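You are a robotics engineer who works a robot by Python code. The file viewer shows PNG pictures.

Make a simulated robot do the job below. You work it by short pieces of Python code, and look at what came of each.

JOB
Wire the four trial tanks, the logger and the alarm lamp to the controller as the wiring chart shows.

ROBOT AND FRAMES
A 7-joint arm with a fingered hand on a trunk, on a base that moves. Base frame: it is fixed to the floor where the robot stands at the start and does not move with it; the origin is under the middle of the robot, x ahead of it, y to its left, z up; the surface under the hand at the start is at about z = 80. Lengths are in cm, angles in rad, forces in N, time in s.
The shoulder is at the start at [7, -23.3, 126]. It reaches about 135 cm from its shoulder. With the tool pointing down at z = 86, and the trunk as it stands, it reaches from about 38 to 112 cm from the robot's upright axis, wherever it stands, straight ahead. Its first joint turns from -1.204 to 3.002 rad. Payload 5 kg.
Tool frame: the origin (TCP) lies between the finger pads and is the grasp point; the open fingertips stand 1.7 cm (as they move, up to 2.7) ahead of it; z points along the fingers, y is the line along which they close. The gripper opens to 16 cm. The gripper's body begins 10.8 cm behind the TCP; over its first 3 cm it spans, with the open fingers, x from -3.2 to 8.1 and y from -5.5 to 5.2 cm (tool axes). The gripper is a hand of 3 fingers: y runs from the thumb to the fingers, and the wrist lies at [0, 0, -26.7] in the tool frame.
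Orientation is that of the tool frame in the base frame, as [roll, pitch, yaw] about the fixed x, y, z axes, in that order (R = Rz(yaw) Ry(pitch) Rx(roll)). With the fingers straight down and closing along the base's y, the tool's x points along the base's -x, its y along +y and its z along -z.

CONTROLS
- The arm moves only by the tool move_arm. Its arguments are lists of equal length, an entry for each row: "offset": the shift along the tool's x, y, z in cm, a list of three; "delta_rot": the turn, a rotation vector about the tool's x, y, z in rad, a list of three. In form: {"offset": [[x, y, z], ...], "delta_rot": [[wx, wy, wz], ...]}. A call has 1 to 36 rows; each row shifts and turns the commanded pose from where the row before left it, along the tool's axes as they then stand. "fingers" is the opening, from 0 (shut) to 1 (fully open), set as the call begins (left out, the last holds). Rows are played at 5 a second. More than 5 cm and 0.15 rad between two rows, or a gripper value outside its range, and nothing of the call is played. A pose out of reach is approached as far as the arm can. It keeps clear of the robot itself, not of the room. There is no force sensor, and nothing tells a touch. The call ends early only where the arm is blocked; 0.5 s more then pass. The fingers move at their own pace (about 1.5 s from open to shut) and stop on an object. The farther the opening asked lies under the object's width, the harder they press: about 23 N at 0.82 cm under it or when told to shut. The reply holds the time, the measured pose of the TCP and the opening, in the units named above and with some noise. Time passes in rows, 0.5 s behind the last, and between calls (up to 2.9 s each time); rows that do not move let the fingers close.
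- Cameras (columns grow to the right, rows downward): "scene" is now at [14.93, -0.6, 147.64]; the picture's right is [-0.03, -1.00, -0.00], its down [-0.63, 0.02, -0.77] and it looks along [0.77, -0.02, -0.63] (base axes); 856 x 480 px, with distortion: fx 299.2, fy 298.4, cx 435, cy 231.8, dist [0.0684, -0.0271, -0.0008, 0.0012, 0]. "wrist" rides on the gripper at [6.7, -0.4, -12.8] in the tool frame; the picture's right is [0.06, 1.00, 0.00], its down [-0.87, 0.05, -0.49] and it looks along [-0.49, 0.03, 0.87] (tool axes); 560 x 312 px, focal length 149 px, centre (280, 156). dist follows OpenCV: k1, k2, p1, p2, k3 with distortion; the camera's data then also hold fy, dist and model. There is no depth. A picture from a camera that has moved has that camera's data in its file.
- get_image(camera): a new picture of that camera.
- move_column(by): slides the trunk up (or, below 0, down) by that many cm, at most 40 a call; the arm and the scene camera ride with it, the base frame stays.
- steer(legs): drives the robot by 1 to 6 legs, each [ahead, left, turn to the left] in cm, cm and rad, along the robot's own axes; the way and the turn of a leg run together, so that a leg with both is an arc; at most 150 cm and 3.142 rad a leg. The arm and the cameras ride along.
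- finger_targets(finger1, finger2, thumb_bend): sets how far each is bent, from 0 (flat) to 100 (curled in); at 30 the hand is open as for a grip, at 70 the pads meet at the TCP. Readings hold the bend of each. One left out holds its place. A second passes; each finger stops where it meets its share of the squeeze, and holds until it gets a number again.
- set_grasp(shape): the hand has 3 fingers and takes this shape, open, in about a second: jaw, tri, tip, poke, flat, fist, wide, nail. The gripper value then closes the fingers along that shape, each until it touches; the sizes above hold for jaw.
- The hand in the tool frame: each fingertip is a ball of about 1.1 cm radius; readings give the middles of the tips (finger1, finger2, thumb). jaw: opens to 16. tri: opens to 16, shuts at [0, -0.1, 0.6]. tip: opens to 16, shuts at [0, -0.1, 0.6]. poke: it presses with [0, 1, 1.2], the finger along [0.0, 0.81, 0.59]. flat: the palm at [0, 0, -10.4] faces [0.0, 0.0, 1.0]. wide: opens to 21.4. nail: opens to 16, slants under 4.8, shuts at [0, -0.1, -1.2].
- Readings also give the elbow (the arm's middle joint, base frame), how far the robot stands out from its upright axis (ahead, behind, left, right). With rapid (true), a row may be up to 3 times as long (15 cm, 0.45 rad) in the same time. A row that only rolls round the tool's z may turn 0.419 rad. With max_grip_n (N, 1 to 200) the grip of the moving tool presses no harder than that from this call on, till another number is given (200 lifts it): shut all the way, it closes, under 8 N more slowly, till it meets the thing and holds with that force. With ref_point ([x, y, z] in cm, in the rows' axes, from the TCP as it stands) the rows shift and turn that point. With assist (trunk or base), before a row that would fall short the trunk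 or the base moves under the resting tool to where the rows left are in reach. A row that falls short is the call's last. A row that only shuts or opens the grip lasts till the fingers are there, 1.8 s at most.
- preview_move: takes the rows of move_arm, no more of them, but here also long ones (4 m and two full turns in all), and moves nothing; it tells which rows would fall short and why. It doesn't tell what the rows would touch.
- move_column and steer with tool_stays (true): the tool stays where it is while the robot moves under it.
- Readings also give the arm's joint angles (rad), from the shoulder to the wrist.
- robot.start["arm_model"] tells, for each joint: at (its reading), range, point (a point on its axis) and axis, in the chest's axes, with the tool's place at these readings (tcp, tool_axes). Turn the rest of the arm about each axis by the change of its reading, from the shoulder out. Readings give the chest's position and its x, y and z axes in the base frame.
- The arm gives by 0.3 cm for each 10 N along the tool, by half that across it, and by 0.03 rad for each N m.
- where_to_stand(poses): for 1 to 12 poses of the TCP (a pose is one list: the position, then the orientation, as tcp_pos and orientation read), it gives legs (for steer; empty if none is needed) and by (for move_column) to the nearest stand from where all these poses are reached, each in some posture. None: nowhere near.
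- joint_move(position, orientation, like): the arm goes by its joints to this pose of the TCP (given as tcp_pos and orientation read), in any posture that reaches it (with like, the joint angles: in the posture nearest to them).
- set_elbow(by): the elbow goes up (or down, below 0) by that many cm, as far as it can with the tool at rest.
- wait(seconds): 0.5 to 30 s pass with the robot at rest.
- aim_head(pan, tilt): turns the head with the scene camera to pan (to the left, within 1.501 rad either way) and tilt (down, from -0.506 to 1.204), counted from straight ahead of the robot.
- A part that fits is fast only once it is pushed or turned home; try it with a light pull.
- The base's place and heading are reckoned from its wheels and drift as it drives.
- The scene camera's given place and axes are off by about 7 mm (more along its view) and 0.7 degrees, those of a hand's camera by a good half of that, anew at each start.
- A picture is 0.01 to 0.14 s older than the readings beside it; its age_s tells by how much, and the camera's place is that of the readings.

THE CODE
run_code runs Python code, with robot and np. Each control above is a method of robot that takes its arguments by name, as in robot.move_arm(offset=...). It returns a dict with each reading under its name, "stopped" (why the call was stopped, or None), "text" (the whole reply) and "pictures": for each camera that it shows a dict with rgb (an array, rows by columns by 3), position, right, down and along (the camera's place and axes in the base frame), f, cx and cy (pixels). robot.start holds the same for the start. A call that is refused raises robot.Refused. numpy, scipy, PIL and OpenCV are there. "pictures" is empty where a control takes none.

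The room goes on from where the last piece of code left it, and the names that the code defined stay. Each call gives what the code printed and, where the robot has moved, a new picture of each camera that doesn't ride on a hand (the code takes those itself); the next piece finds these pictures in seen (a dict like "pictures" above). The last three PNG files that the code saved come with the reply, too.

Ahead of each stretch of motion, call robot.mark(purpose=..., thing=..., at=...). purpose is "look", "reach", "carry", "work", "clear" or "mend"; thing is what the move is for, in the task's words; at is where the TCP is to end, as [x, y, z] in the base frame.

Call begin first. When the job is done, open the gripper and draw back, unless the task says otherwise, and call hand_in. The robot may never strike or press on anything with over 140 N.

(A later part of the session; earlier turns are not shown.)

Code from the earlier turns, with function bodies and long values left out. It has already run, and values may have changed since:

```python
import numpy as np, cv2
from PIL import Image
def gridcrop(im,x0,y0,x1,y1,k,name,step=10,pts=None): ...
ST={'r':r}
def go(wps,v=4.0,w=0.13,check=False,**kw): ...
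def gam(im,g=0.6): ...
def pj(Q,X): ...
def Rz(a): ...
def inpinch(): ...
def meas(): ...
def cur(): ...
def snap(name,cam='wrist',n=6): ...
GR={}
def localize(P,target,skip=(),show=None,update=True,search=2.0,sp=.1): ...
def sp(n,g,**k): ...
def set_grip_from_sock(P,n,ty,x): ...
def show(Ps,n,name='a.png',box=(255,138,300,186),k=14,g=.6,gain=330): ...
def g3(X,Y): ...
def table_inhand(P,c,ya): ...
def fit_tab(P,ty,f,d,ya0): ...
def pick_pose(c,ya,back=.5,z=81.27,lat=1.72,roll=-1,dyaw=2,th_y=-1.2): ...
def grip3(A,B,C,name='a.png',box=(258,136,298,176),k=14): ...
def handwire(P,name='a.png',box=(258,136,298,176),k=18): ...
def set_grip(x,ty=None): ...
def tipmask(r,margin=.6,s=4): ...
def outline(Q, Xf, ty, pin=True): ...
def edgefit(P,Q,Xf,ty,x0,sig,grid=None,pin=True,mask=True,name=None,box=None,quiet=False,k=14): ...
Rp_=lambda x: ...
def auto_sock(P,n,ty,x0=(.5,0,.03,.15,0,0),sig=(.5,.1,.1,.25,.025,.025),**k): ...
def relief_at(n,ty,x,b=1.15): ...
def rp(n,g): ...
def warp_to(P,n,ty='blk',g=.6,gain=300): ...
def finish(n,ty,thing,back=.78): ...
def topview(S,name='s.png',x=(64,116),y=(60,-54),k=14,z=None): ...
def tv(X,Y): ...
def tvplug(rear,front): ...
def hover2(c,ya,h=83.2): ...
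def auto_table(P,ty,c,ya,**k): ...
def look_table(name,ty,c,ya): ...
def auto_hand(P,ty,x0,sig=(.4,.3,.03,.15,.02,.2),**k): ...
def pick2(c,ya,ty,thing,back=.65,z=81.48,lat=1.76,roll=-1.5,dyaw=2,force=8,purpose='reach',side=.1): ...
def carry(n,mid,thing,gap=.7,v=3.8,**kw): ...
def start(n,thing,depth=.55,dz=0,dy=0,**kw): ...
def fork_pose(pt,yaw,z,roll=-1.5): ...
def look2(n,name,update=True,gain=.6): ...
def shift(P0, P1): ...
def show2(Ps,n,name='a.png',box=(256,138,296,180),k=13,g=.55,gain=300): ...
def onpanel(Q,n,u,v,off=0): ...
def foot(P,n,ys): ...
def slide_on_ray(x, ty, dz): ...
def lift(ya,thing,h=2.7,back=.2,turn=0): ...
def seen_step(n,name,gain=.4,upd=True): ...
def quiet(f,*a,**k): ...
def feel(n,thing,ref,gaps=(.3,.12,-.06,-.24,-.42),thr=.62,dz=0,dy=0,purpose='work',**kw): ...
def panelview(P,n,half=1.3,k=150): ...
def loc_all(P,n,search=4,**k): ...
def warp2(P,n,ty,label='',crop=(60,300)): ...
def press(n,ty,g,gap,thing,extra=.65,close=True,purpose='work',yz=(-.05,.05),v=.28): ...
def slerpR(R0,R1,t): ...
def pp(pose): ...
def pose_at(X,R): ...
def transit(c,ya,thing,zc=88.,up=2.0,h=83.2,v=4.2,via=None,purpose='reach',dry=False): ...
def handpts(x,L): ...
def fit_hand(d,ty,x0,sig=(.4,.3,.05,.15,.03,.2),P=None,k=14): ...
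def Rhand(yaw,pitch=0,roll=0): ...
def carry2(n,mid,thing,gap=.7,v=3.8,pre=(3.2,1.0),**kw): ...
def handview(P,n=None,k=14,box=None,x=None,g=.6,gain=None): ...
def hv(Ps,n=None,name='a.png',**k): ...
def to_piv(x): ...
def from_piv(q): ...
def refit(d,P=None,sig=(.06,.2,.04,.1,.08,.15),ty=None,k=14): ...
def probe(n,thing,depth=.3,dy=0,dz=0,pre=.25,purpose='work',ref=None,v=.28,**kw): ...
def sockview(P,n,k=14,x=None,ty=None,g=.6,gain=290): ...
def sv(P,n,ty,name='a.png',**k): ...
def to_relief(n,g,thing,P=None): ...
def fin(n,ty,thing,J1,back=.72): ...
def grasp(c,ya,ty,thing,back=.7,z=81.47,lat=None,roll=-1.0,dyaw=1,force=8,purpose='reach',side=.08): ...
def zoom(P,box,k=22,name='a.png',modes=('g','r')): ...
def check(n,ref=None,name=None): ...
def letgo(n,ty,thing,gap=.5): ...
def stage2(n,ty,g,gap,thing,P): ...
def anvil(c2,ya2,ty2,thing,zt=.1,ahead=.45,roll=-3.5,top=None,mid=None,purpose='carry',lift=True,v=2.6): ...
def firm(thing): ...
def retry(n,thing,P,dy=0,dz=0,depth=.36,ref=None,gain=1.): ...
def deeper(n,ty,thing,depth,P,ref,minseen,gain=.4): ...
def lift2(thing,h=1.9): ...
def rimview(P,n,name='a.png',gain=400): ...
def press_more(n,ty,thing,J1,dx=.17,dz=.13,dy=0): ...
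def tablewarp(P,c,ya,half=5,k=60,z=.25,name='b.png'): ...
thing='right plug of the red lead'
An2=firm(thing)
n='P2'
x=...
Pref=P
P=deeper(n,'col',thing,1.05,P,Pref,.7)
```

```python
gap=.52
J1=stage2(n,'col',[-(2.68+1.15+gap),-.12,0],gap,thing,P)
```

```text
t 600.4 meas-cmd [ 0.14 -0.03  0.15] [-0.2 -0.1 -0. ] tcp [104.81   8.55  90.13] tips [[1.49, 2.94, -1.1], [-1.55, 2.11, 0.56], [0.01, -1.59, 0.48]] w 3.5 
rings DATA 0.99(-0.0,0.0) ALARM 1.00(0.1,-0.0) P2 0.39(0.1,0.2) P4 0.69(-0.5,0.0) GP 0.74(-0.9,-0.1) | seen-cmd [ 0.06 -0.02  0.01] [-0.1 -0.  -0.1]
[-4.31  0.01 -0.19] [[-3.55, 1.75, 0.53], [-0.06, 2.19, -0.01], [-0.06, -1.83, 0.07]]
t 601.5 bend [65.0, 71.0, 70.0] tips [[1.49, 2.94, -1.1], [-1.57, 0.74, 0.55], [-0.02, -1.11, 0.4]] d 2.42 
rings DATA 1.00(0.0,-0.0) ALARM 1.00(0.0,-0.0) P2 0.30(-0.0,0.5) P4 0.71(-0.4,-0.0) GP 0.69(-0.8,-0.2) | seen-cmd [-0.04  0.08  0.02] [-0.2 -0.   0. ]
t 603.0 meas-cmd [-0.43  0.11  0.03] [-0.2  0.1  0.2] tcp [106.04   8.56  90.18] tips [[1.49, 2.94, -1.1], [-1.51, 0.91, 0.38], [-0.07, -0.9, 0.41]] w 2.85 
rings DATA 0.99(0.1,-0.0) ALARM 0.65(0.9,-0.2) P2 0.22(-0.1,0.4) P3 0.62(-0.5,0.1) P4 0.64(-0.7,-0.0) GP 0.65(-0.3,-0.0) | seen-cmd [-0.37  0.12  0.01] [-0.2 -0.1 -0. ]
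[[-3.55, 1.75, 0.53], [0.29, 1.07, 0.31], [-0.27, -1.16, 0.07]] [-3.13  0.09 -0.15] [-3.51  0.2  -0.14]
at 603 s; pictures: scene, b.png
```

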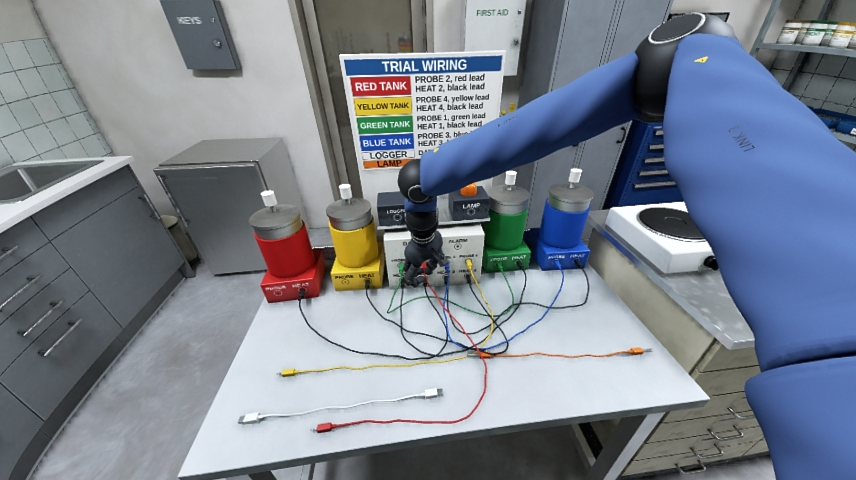

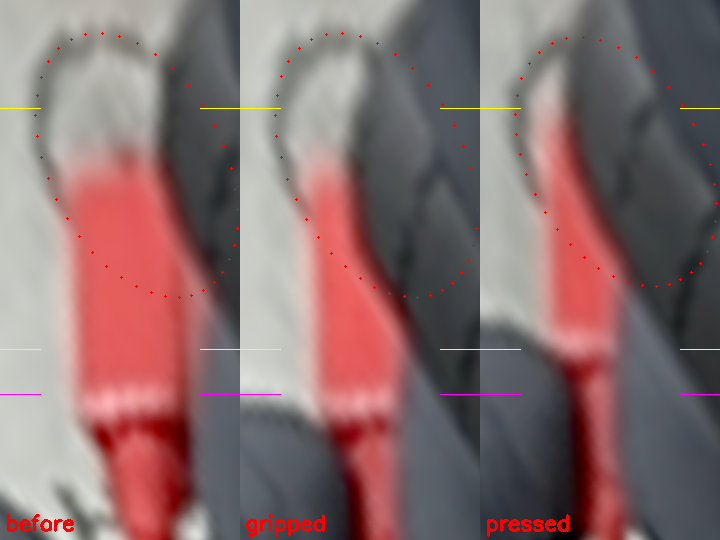

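```python
J3=fin(n,'col',thing,J1,back=.75)
```

```text
t 604.0 meas-cmd [0.06 0.08 0.01] [-0.1 -0.1  0.1] tcp [105.29   8.6   90.18] tips [[1.49, 2.94, -1.1], [-1.6, 0.66, 0.49], [0.04, -1.21, 0.42]] w 3.1 
rings DATA 0.98(0.0,-0.0) ALARM 1.00(-0.0,-0.0) P2 0.28(-0.0,0.5) | seen-cmd [0.01 0.05 0.06] [-0.1 -0.1  0. ]
t 604.9 bend [65.0, 65.0, 68.0] tips [[1.49, 2.94, -1.1], [-1.45, 2.12, 0.59], [-0.01, -1.37, 0.45]] d 3.78 
rings DATA 0.98(0.0,-0.0) ALARM 0.99(-0.0,-0.0) P2 0.35(-0.1,0.3) | seen-cmd [-0.05 -0.12 -0.  ] [-0.1 -0.  -0.1]
at 605 s; pictures: scene, b.png, s.png
```

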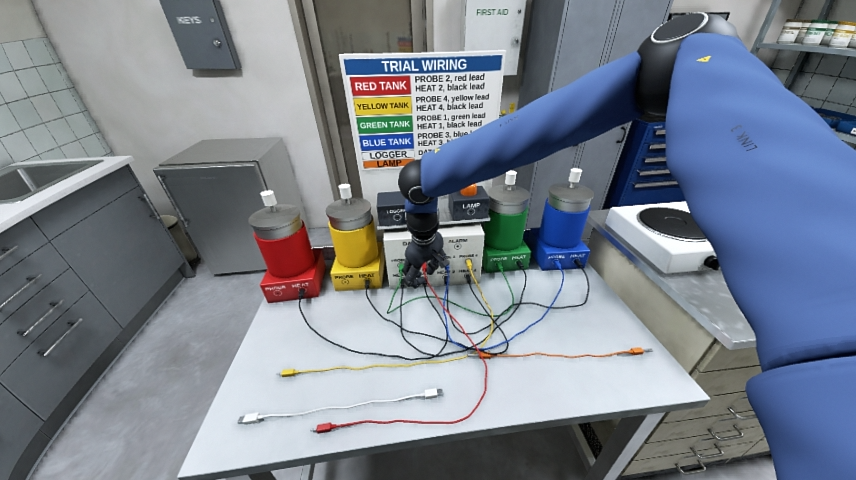

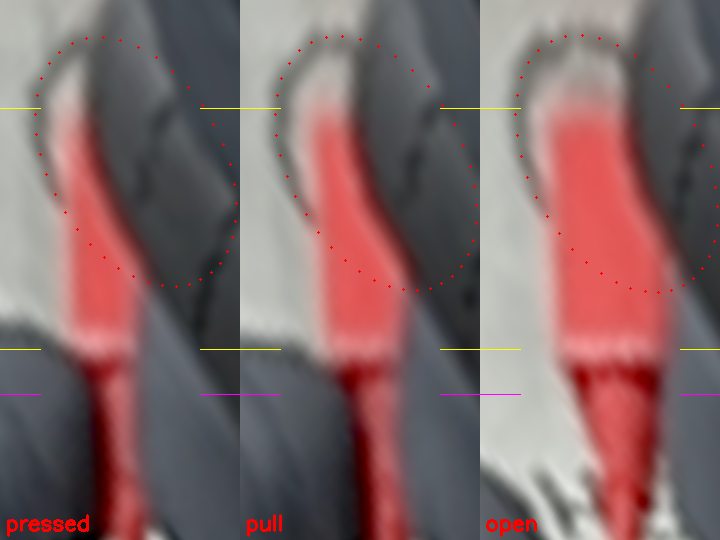

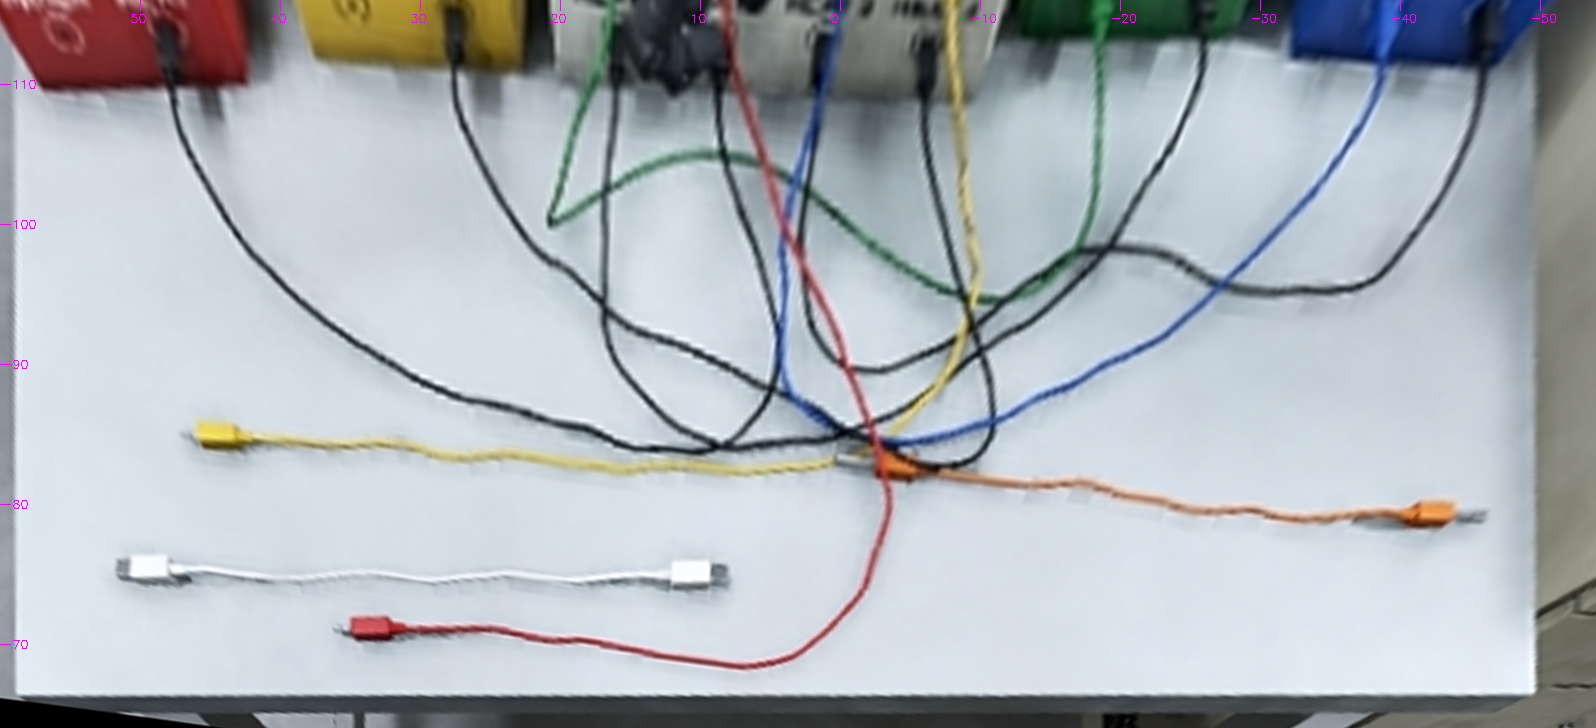

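```python
thing='left plug of the yellow lead'; c=np.array([84.9,44.4,80.77]); ya=88.
if transit(c,ya,thing,zc=94.5):
    P,c,ya=look_table('T','col',c,ya)
```

```text
16 rows
t 608.7 meas-cmd [-0.07 -0.07  0.03] [ 0.1 -0.   0. ] tcp [85.68 43.   83.46] tips [[1.49, 2.94, -1.1], [-1.45, 2.12, 0.59], [-0.04, -1.33, 0.49]] w 3.29 
edges 63/78 rms 0.26 plug [84.88 44.33] yaw 88.0 sd [0.013 0.042 0.011]
at 609 s; pictures: scene, a.png
```

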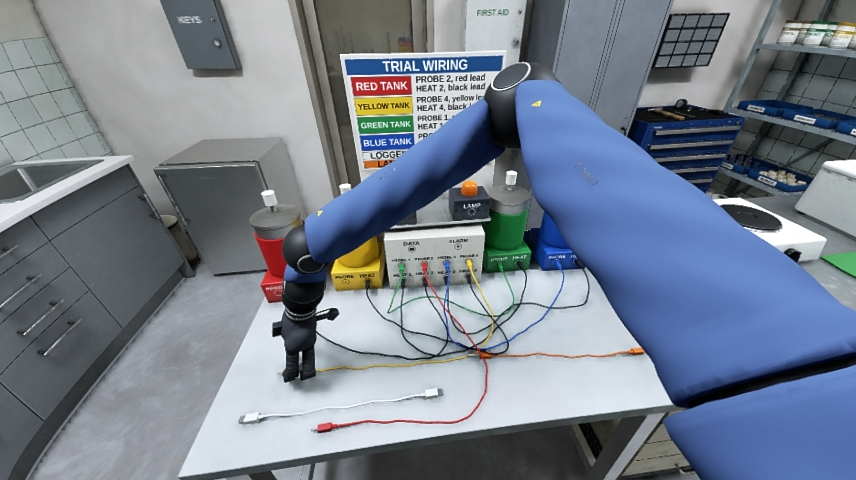

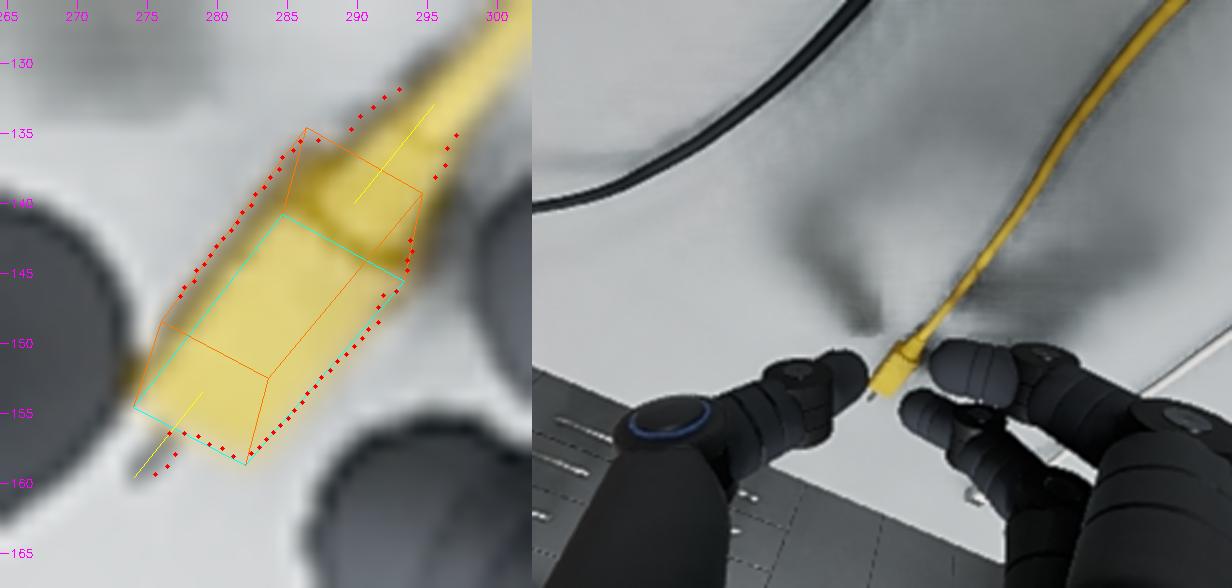

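```python
print(pj(P,np.array([[71.1,33.4,80.8],[75.3,49.2,80.7]])))
S=snap('S',cam='scene',n=8)
c2,ya2=auto_table(S,'col',[71.1,33.4],90); f1=S['fitim']
c3,ya3=auto_table(S,'col',[84.88,44.33],88) if False else (None,None)
c2w,ya2w=auto_table(P,'col',[71.1,33.4],90); f2=P['fitim']
Image.fromarray(np.hstack([f1[:560],f2[:560]])).save('a.png')
```

```text
[[493.096 138.176]
 [326.649 193.252]]
edges 31/93 rms 0.46 plug [71.67 34.01] yaw 97.8 sd [0.015 0.007 0.01 ]
edges 87/92 rms 0.23 plug [71.19 33.55] yaw 91.2 sd [0.01  0.009 0.009]
at 609 s; pictures: a.png
```

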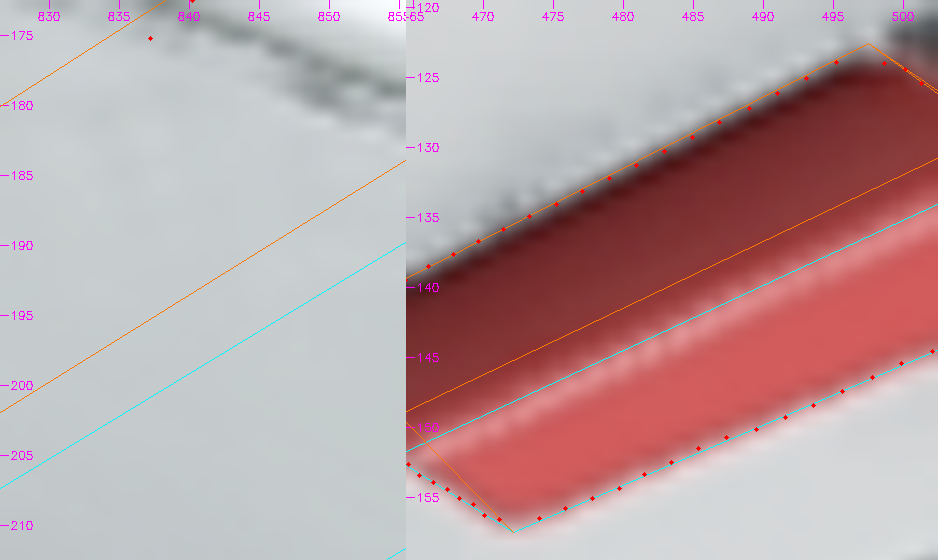

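```python
c2,ya2=c2w,ya2w
A,B,x=grasp(c,ya,'col',thing,back=.66,z=81.49,roll=-1)
```

```text
t 609.7 meas-cmd [ 0.06  0.07 -0.01] [ 0.2 -0.   0.1] tcp [85.32 42.97 81.77] tips [[1.49, 2.94, -1.1], [-1.45, 2.12, 0.59], [-0.04, -1.33, 0.49]] w 3.29 
tips z [81.926 81.327 81.505]
t 611.1 bend [66.0, 70.0, 69.0] tips [[1.49, 2.94, -1.1], [-1.48, 1.35, 0.47], [-0.04, -1.33, 0.49]] d 3.04 
hand z [81.77 81.73 81.73] plug z in pinch -0.64 [[-3.55, 1.75, 0.53], [0.13, 1.46, 0.15], [-0.11, -1.57, 0.04]]
edges 37/78 rms 0.28 in hand [ 0.66 -0.08 -0.64] [-6.9  0.1 -1.9] sd [0.05 0.02 0.03] [0.8 1.  4.5]
tip in pinch [ 3.39 -0.41 -0.64]
at 611 s; pictures: scene, a.png
```

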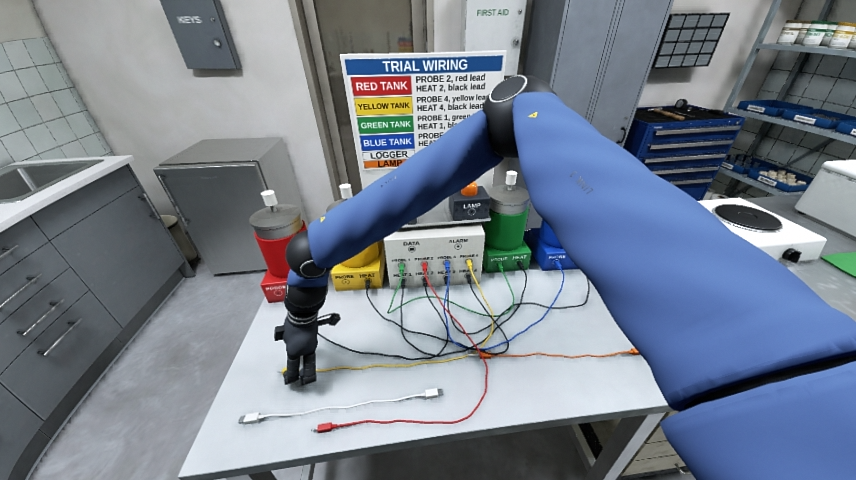

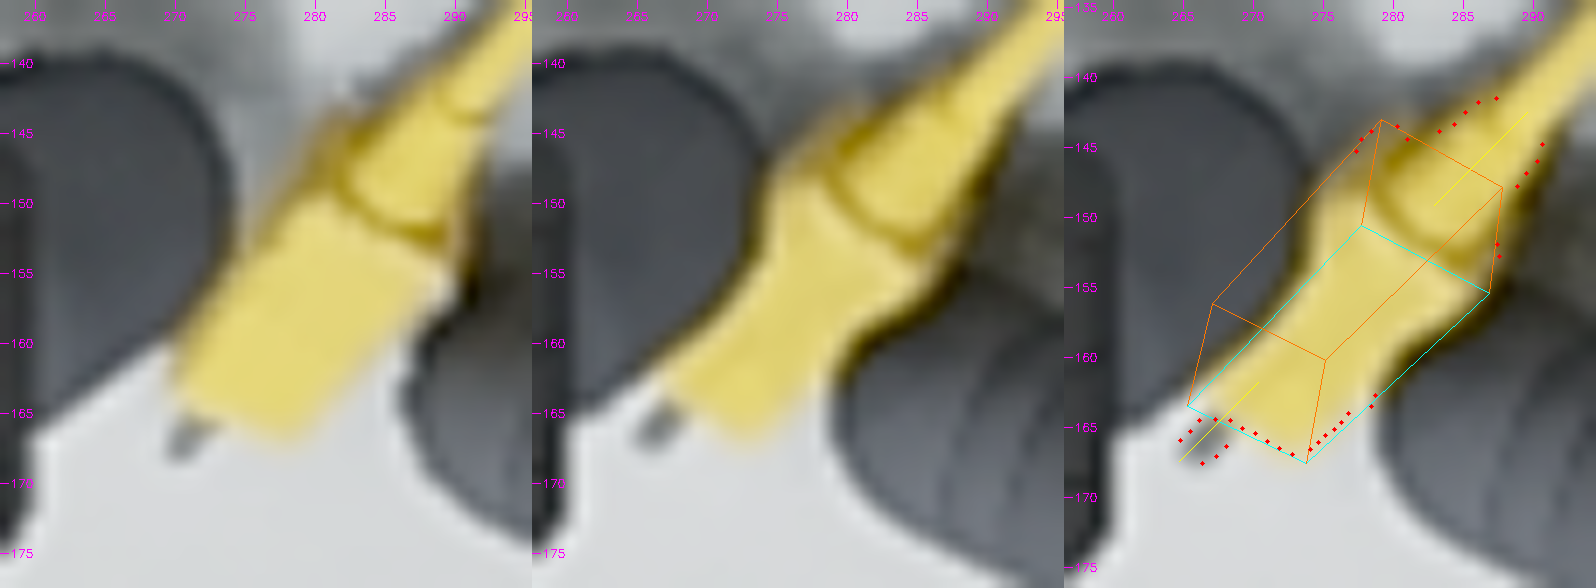

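```python
C,ok=lift2(thing); print(ok,inpinch().tolist())
Image.fromarray(np.hstack([gridcrop(gam(p_['rgb'],.8),258,136,296,178,14,None,step=5) for p_ in (B,C)])).save('a.png')
```

```text
plug shift px [-3.625  4.25 ] match 0.70
False [[-3.55, 1.75, 0.53], [0.13, 1.46, 0.15], [-0.11, -1.57, 0.04]]
at 612 s; pictures: scene, a.png
```

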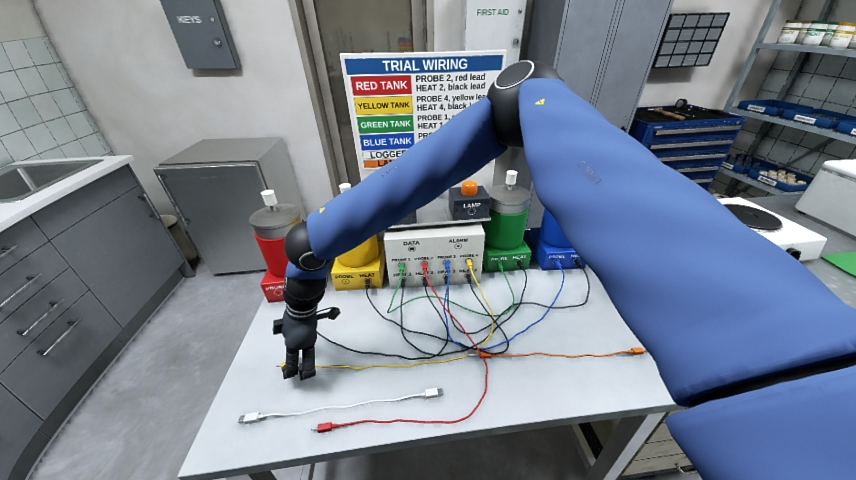

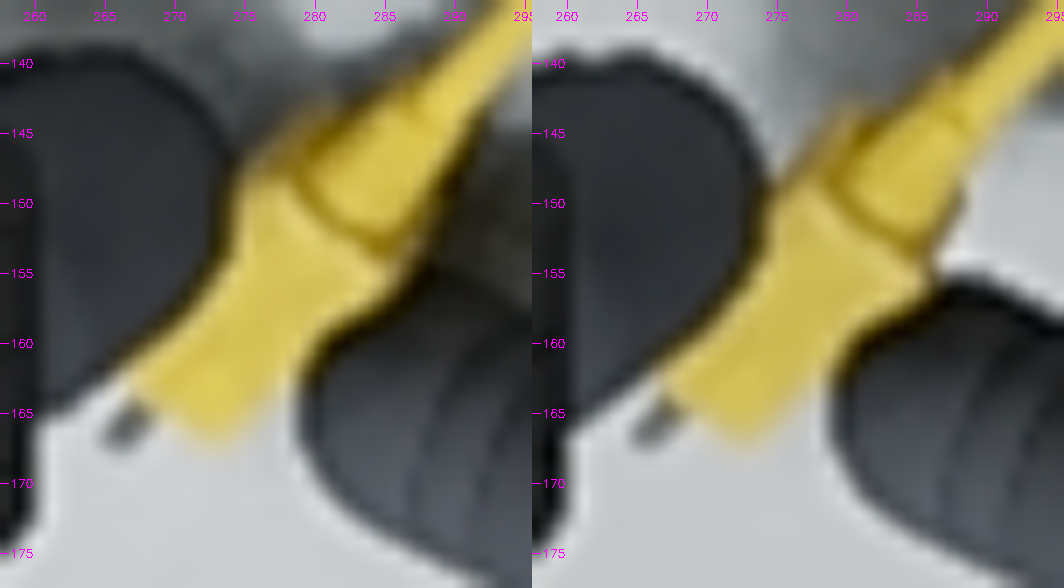

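```python
x=GR['x'].copy(); x[0]=.58; x[3]=np.radians(-5); x[5]=np.radians(3); set_grip(x,'col')
X=pp(cur())
An=anvil(c2,ya2,'col',thing,zt=.1,ahead=.3,lift=False,mid=[pose_at([78.5,38.8,84.4],cur()[1])],v=2.2)
hv([C,An],box=(254,136,300,182),k=16)
```

```text
tip in pinch [ 3.32 -0.32 -0.64]
t 615.3 meas-cmd [0.02 0.03 0.3 ] [-0.2  0.3  0.3] tcp [71.56 32.5  82.09] tips [[1.49, 2.94, -1.1], [-1.56, 0.82, 0.12], [-0.01, -1.54, 0.58]] w 3.43 
plug z in pinch -0.10 [[-3.55, 1.75, 0.53], [0.29, 1.01, 0.58], [-0.03, -1.77, -0.02]] lag 0.25
tip in pinch [ 3.32 -0.32 -0.1 ]
at 615 s; pictures: scene, a.png
```

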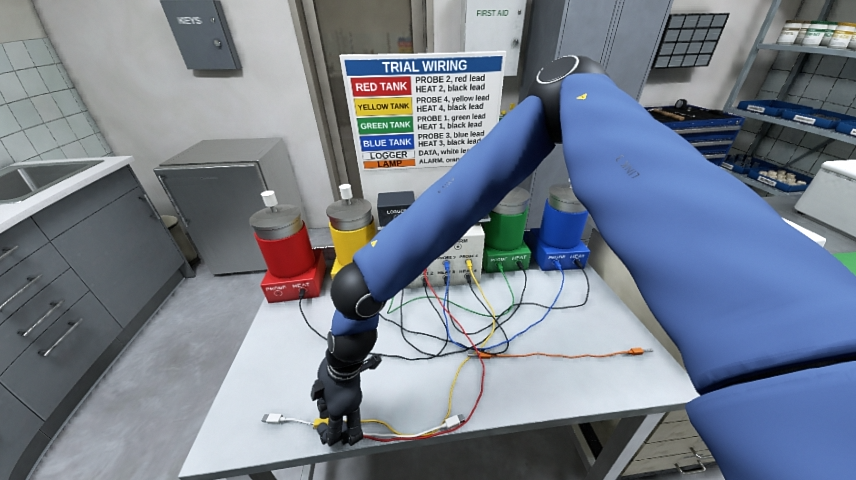

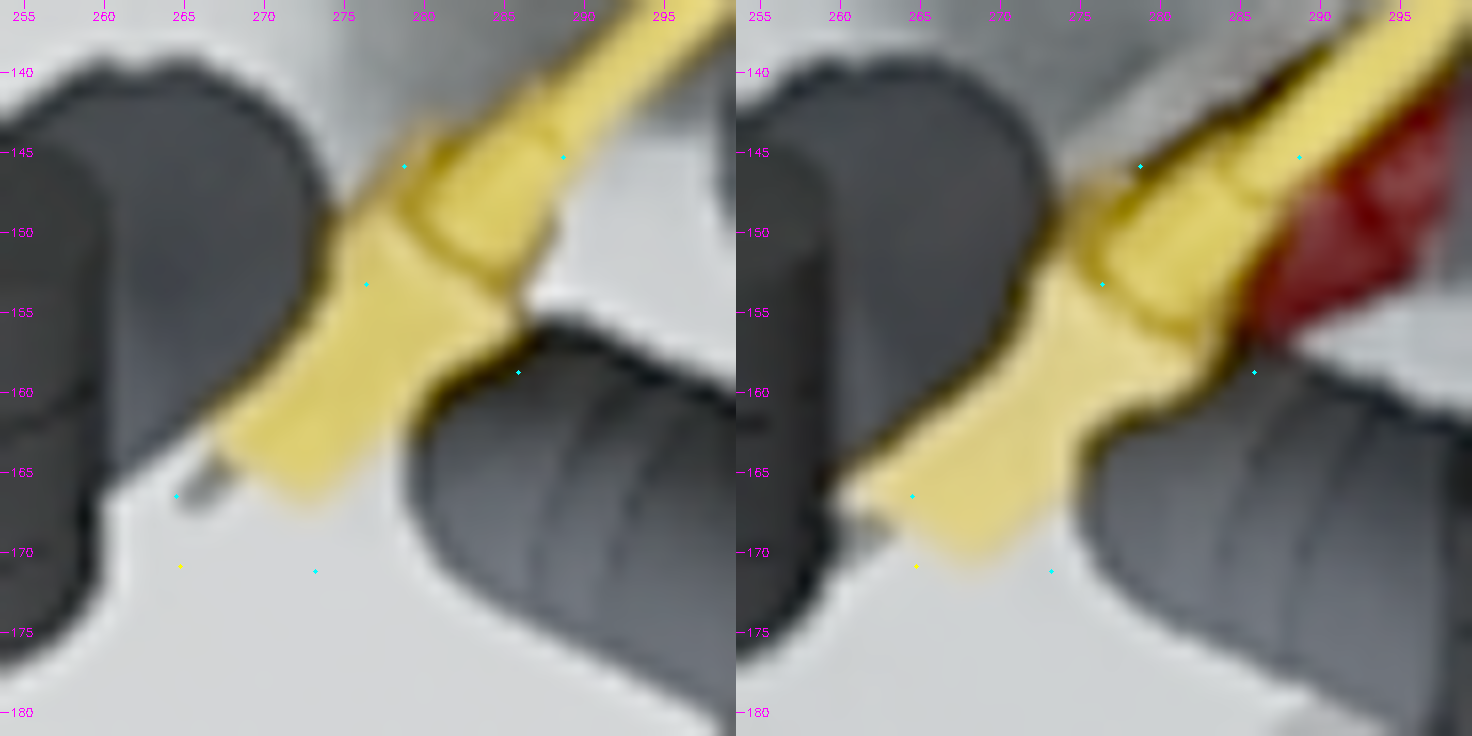

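```python
S=snap('S',cam='scene',n=8); topview(S)
P=snap('W',n=10)
Image.fromarray(cv2.resize(gam(P['rgb'],.7)[40:250,160:460],None,fx=4.5,fy=4.5,interpolation=cv2.INTER_CUBIC)).save('a.png')
tablewarp(P,c2,ya2,half=7,k=60)
pm,Rm=meas(); print('tips',(pm+np.array(ST['r']['fingertips'])@Rm.T).round(2), pp(cur()))
```

```text
tips [[69.78 29.56 82.49]
 [70.08 33.45 82.56]
 [72.91 33.46 82.12]] [71.135 33.265 81.744]
at 615 s; pictures: s.png, a.png, b.png
```

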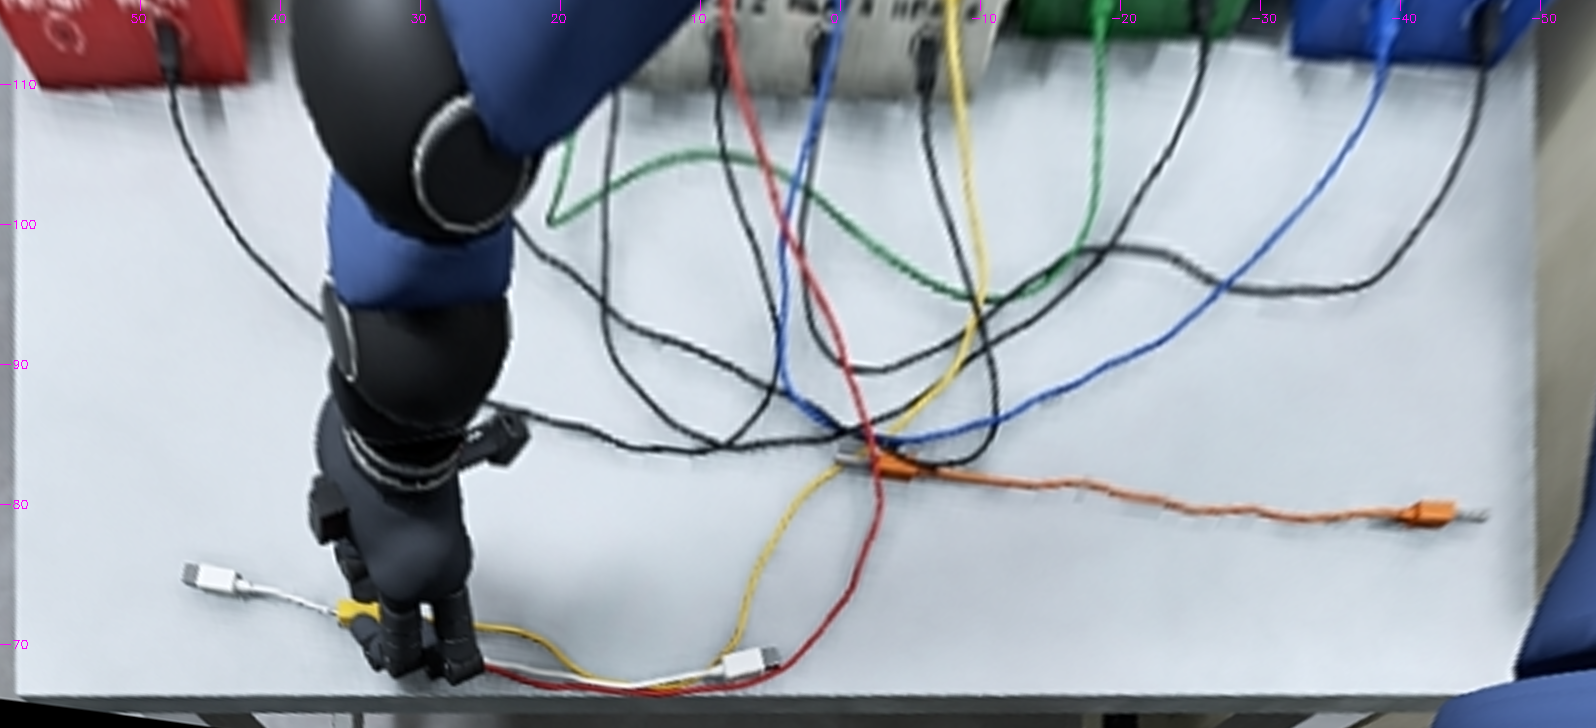

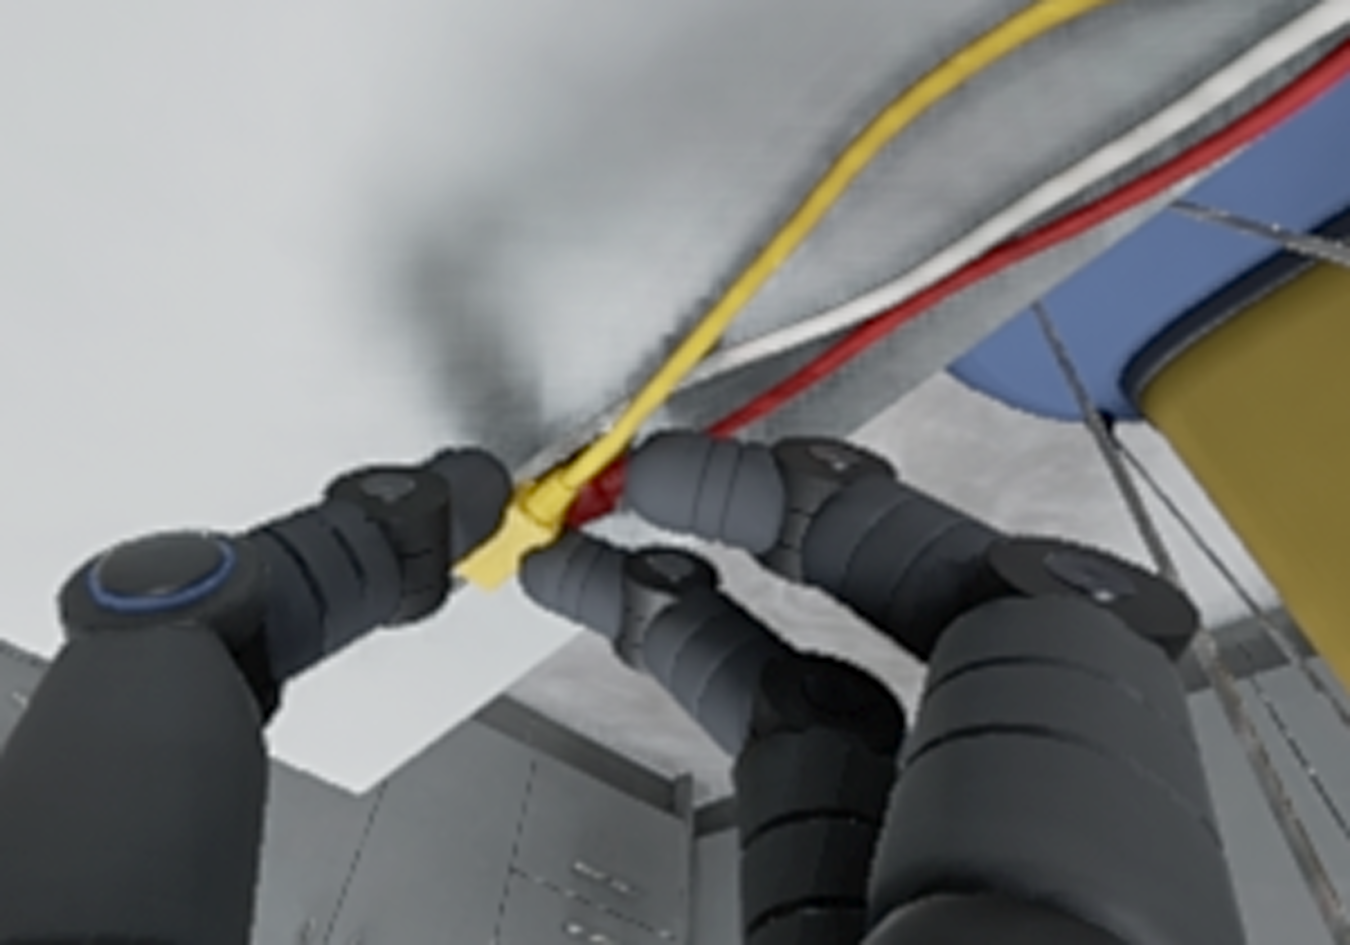

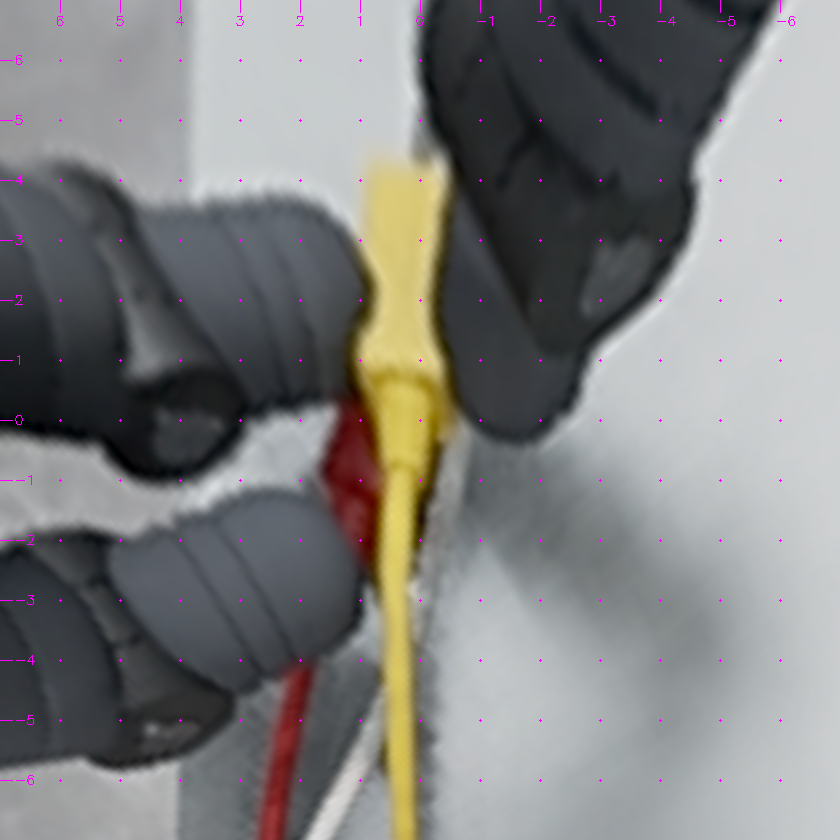

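```python
x=fit_hand({(-1,-1,1):(273.1,152.1),(-1,1,1):(282.8,159.6),(1,1,1):(268.3,171.4),(1,-1,1):(260.3,165.5),(-1,-1,-1):(276.3,146.8),'r':(286.4,146.1)},'col',[.58,-.35,-.1,-.1,0,.1],sig=(.3,.3,.15,.2,.1,.3),P=P)
f=P['fitim']
S2=topview(S,name=None,x=(62,90),y=(52,-8),k=26)
Image.fromarray(S2).save('s.png')
w=cv2.resize(gam(P['rgb'],.7),None,fx=2.8,fy=2.8,interpolation=cv2.INTER_CUBIC); Image.fromarray(w).save('b.png')
Image.fromarray(f).save('a.png')
```

```text
in hand [ 0.8  -0.39 -0.07] [-9.2  1.7 10. ] sd [0.13 0.04 0.11] [0.9 1.2 2.1] res [ 0.3  0.6 -0.6 -0.3  0.   0.1 -0.   0.2  0.4 -0.6 -0.  -0. ]
at 615 s; pictures: s.png, b.png, a.png
```

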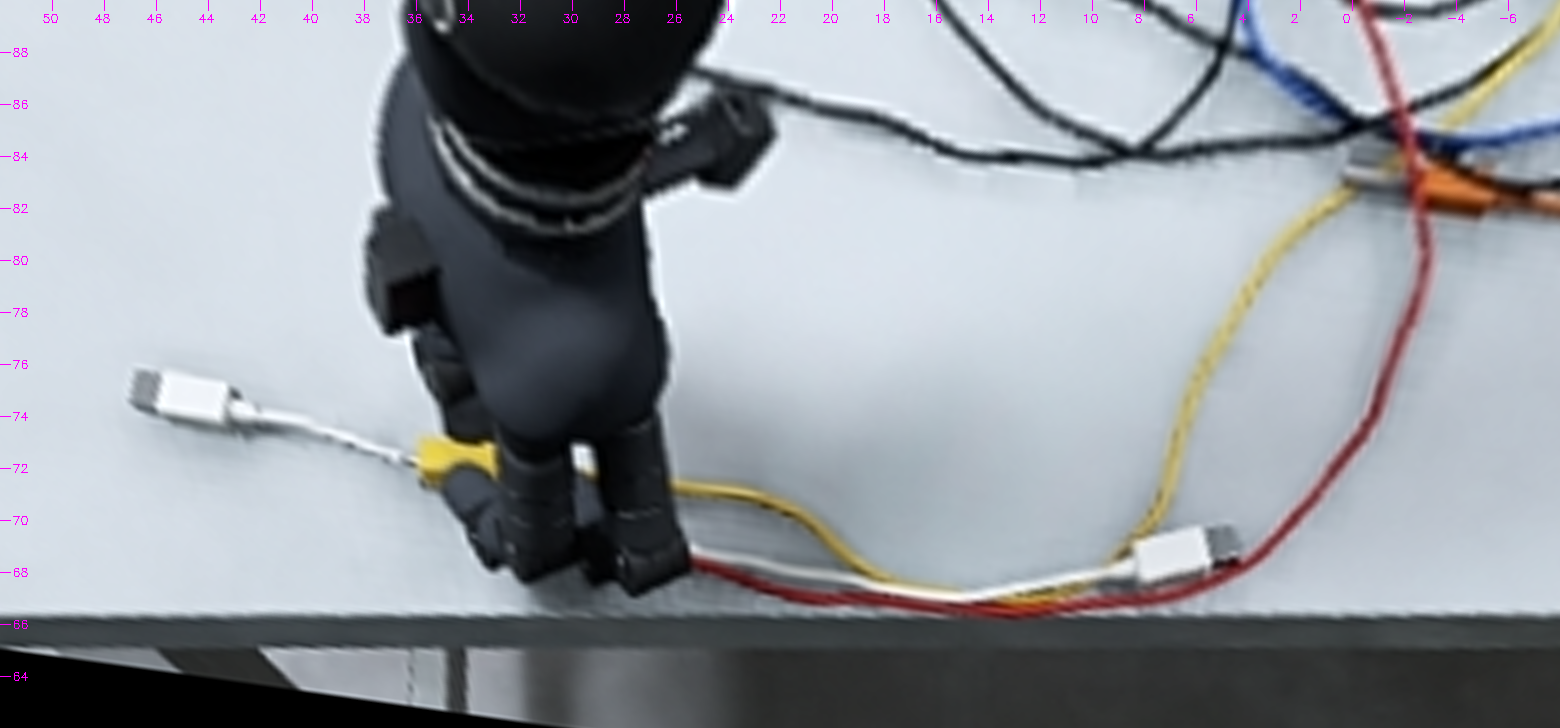

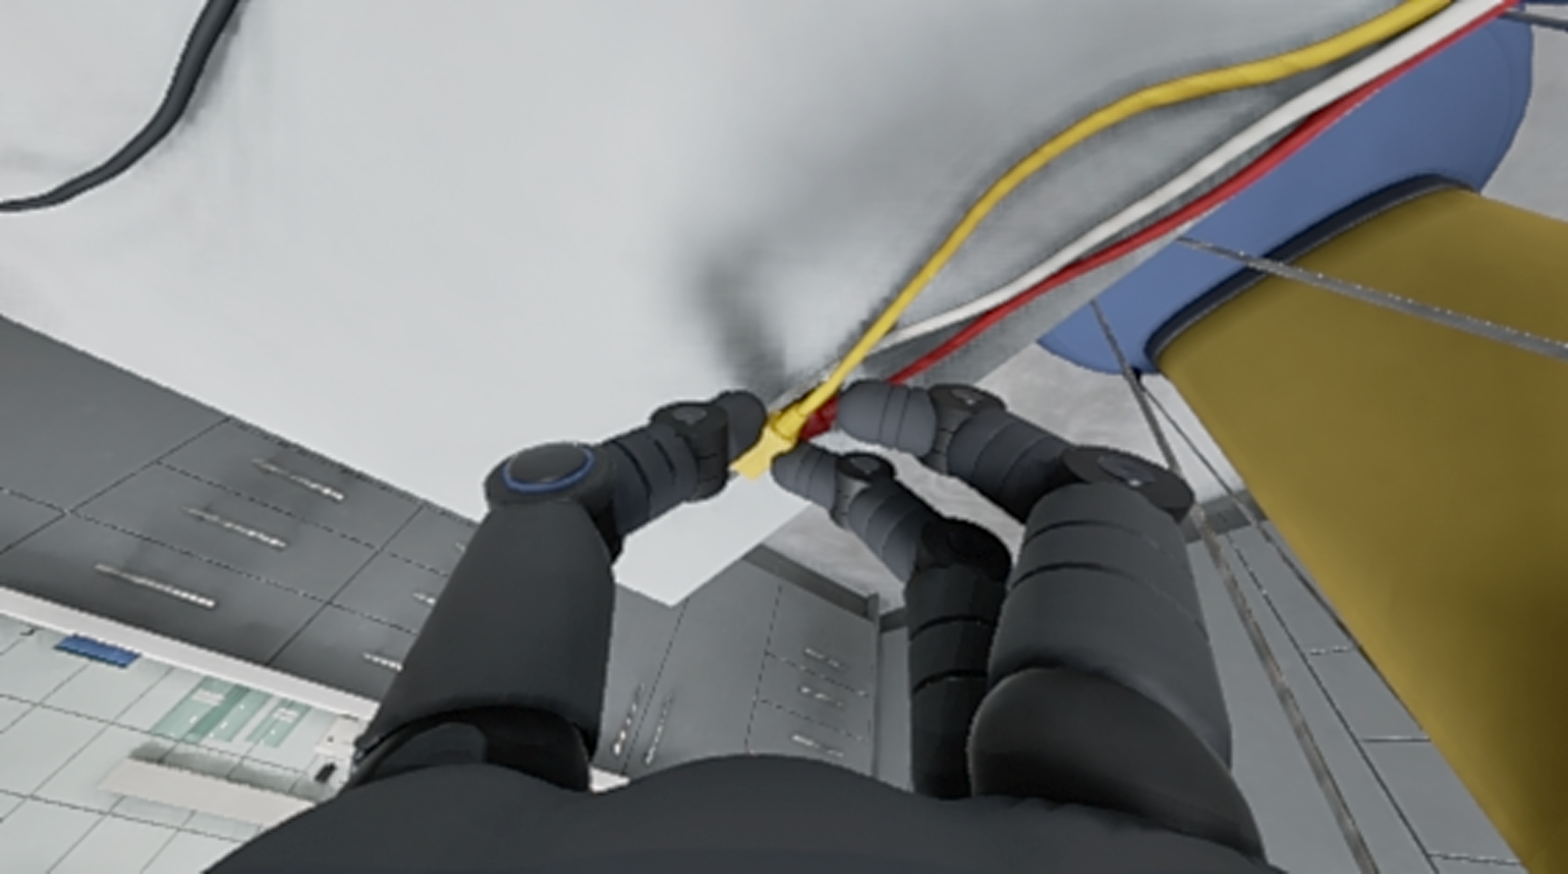

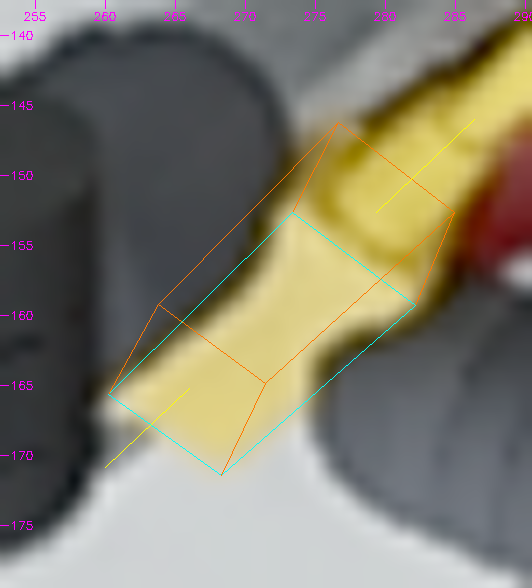

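```python
set_grip(x,'col')
p,R=cur(); X=pp((p,R))
tg=pose_at([74.3,41.0,83.9],Rz(-4)@R)
robot.mark(purpose='mend',thing=thing,at=tg[0].round(1).tolist())
go([pose_at(X+[0,0,.7],R)+(.4,),pose_at(X+[.3,.3,2.0],R)+(.8,),pose_at([73,36.5,84.1],Rz(-2)@R)+(1.5,),tg+(1.3,)],v=1.5,w=.1)
C=snap('g2',n=10); print(inpinch().tolist())
S=snap('S',cam='scene',n=8); topview(S,x=(62,90),y=(52,-8),k=26)
Image.fromarray(np.hstack([gridcrop(gam(p_['rgb'],.8),250,136,296,182,14,None,step=5) for p_ in (P,C)])).save('a.png')
```

```text
tip in pinch [ 3.52 -0.83  0.02]
t 618.0 meas-cmd [-0.04  0.01 -0.01] [-0.3 -0.1  0. ] tcp [74.64 40.22 84.24] tips [[1.49, 2.94, -1.1], [-1.51, 1.05, 0.27], [0.04, -1.48, 0.37]] w 3.37 
[[-3.55, 1.75, 0.53], [0.21, 1.2, 0.39], [-0.16, -1.74, 0.15]]
at 618 s; pictures: scene, s.png, a.png
```

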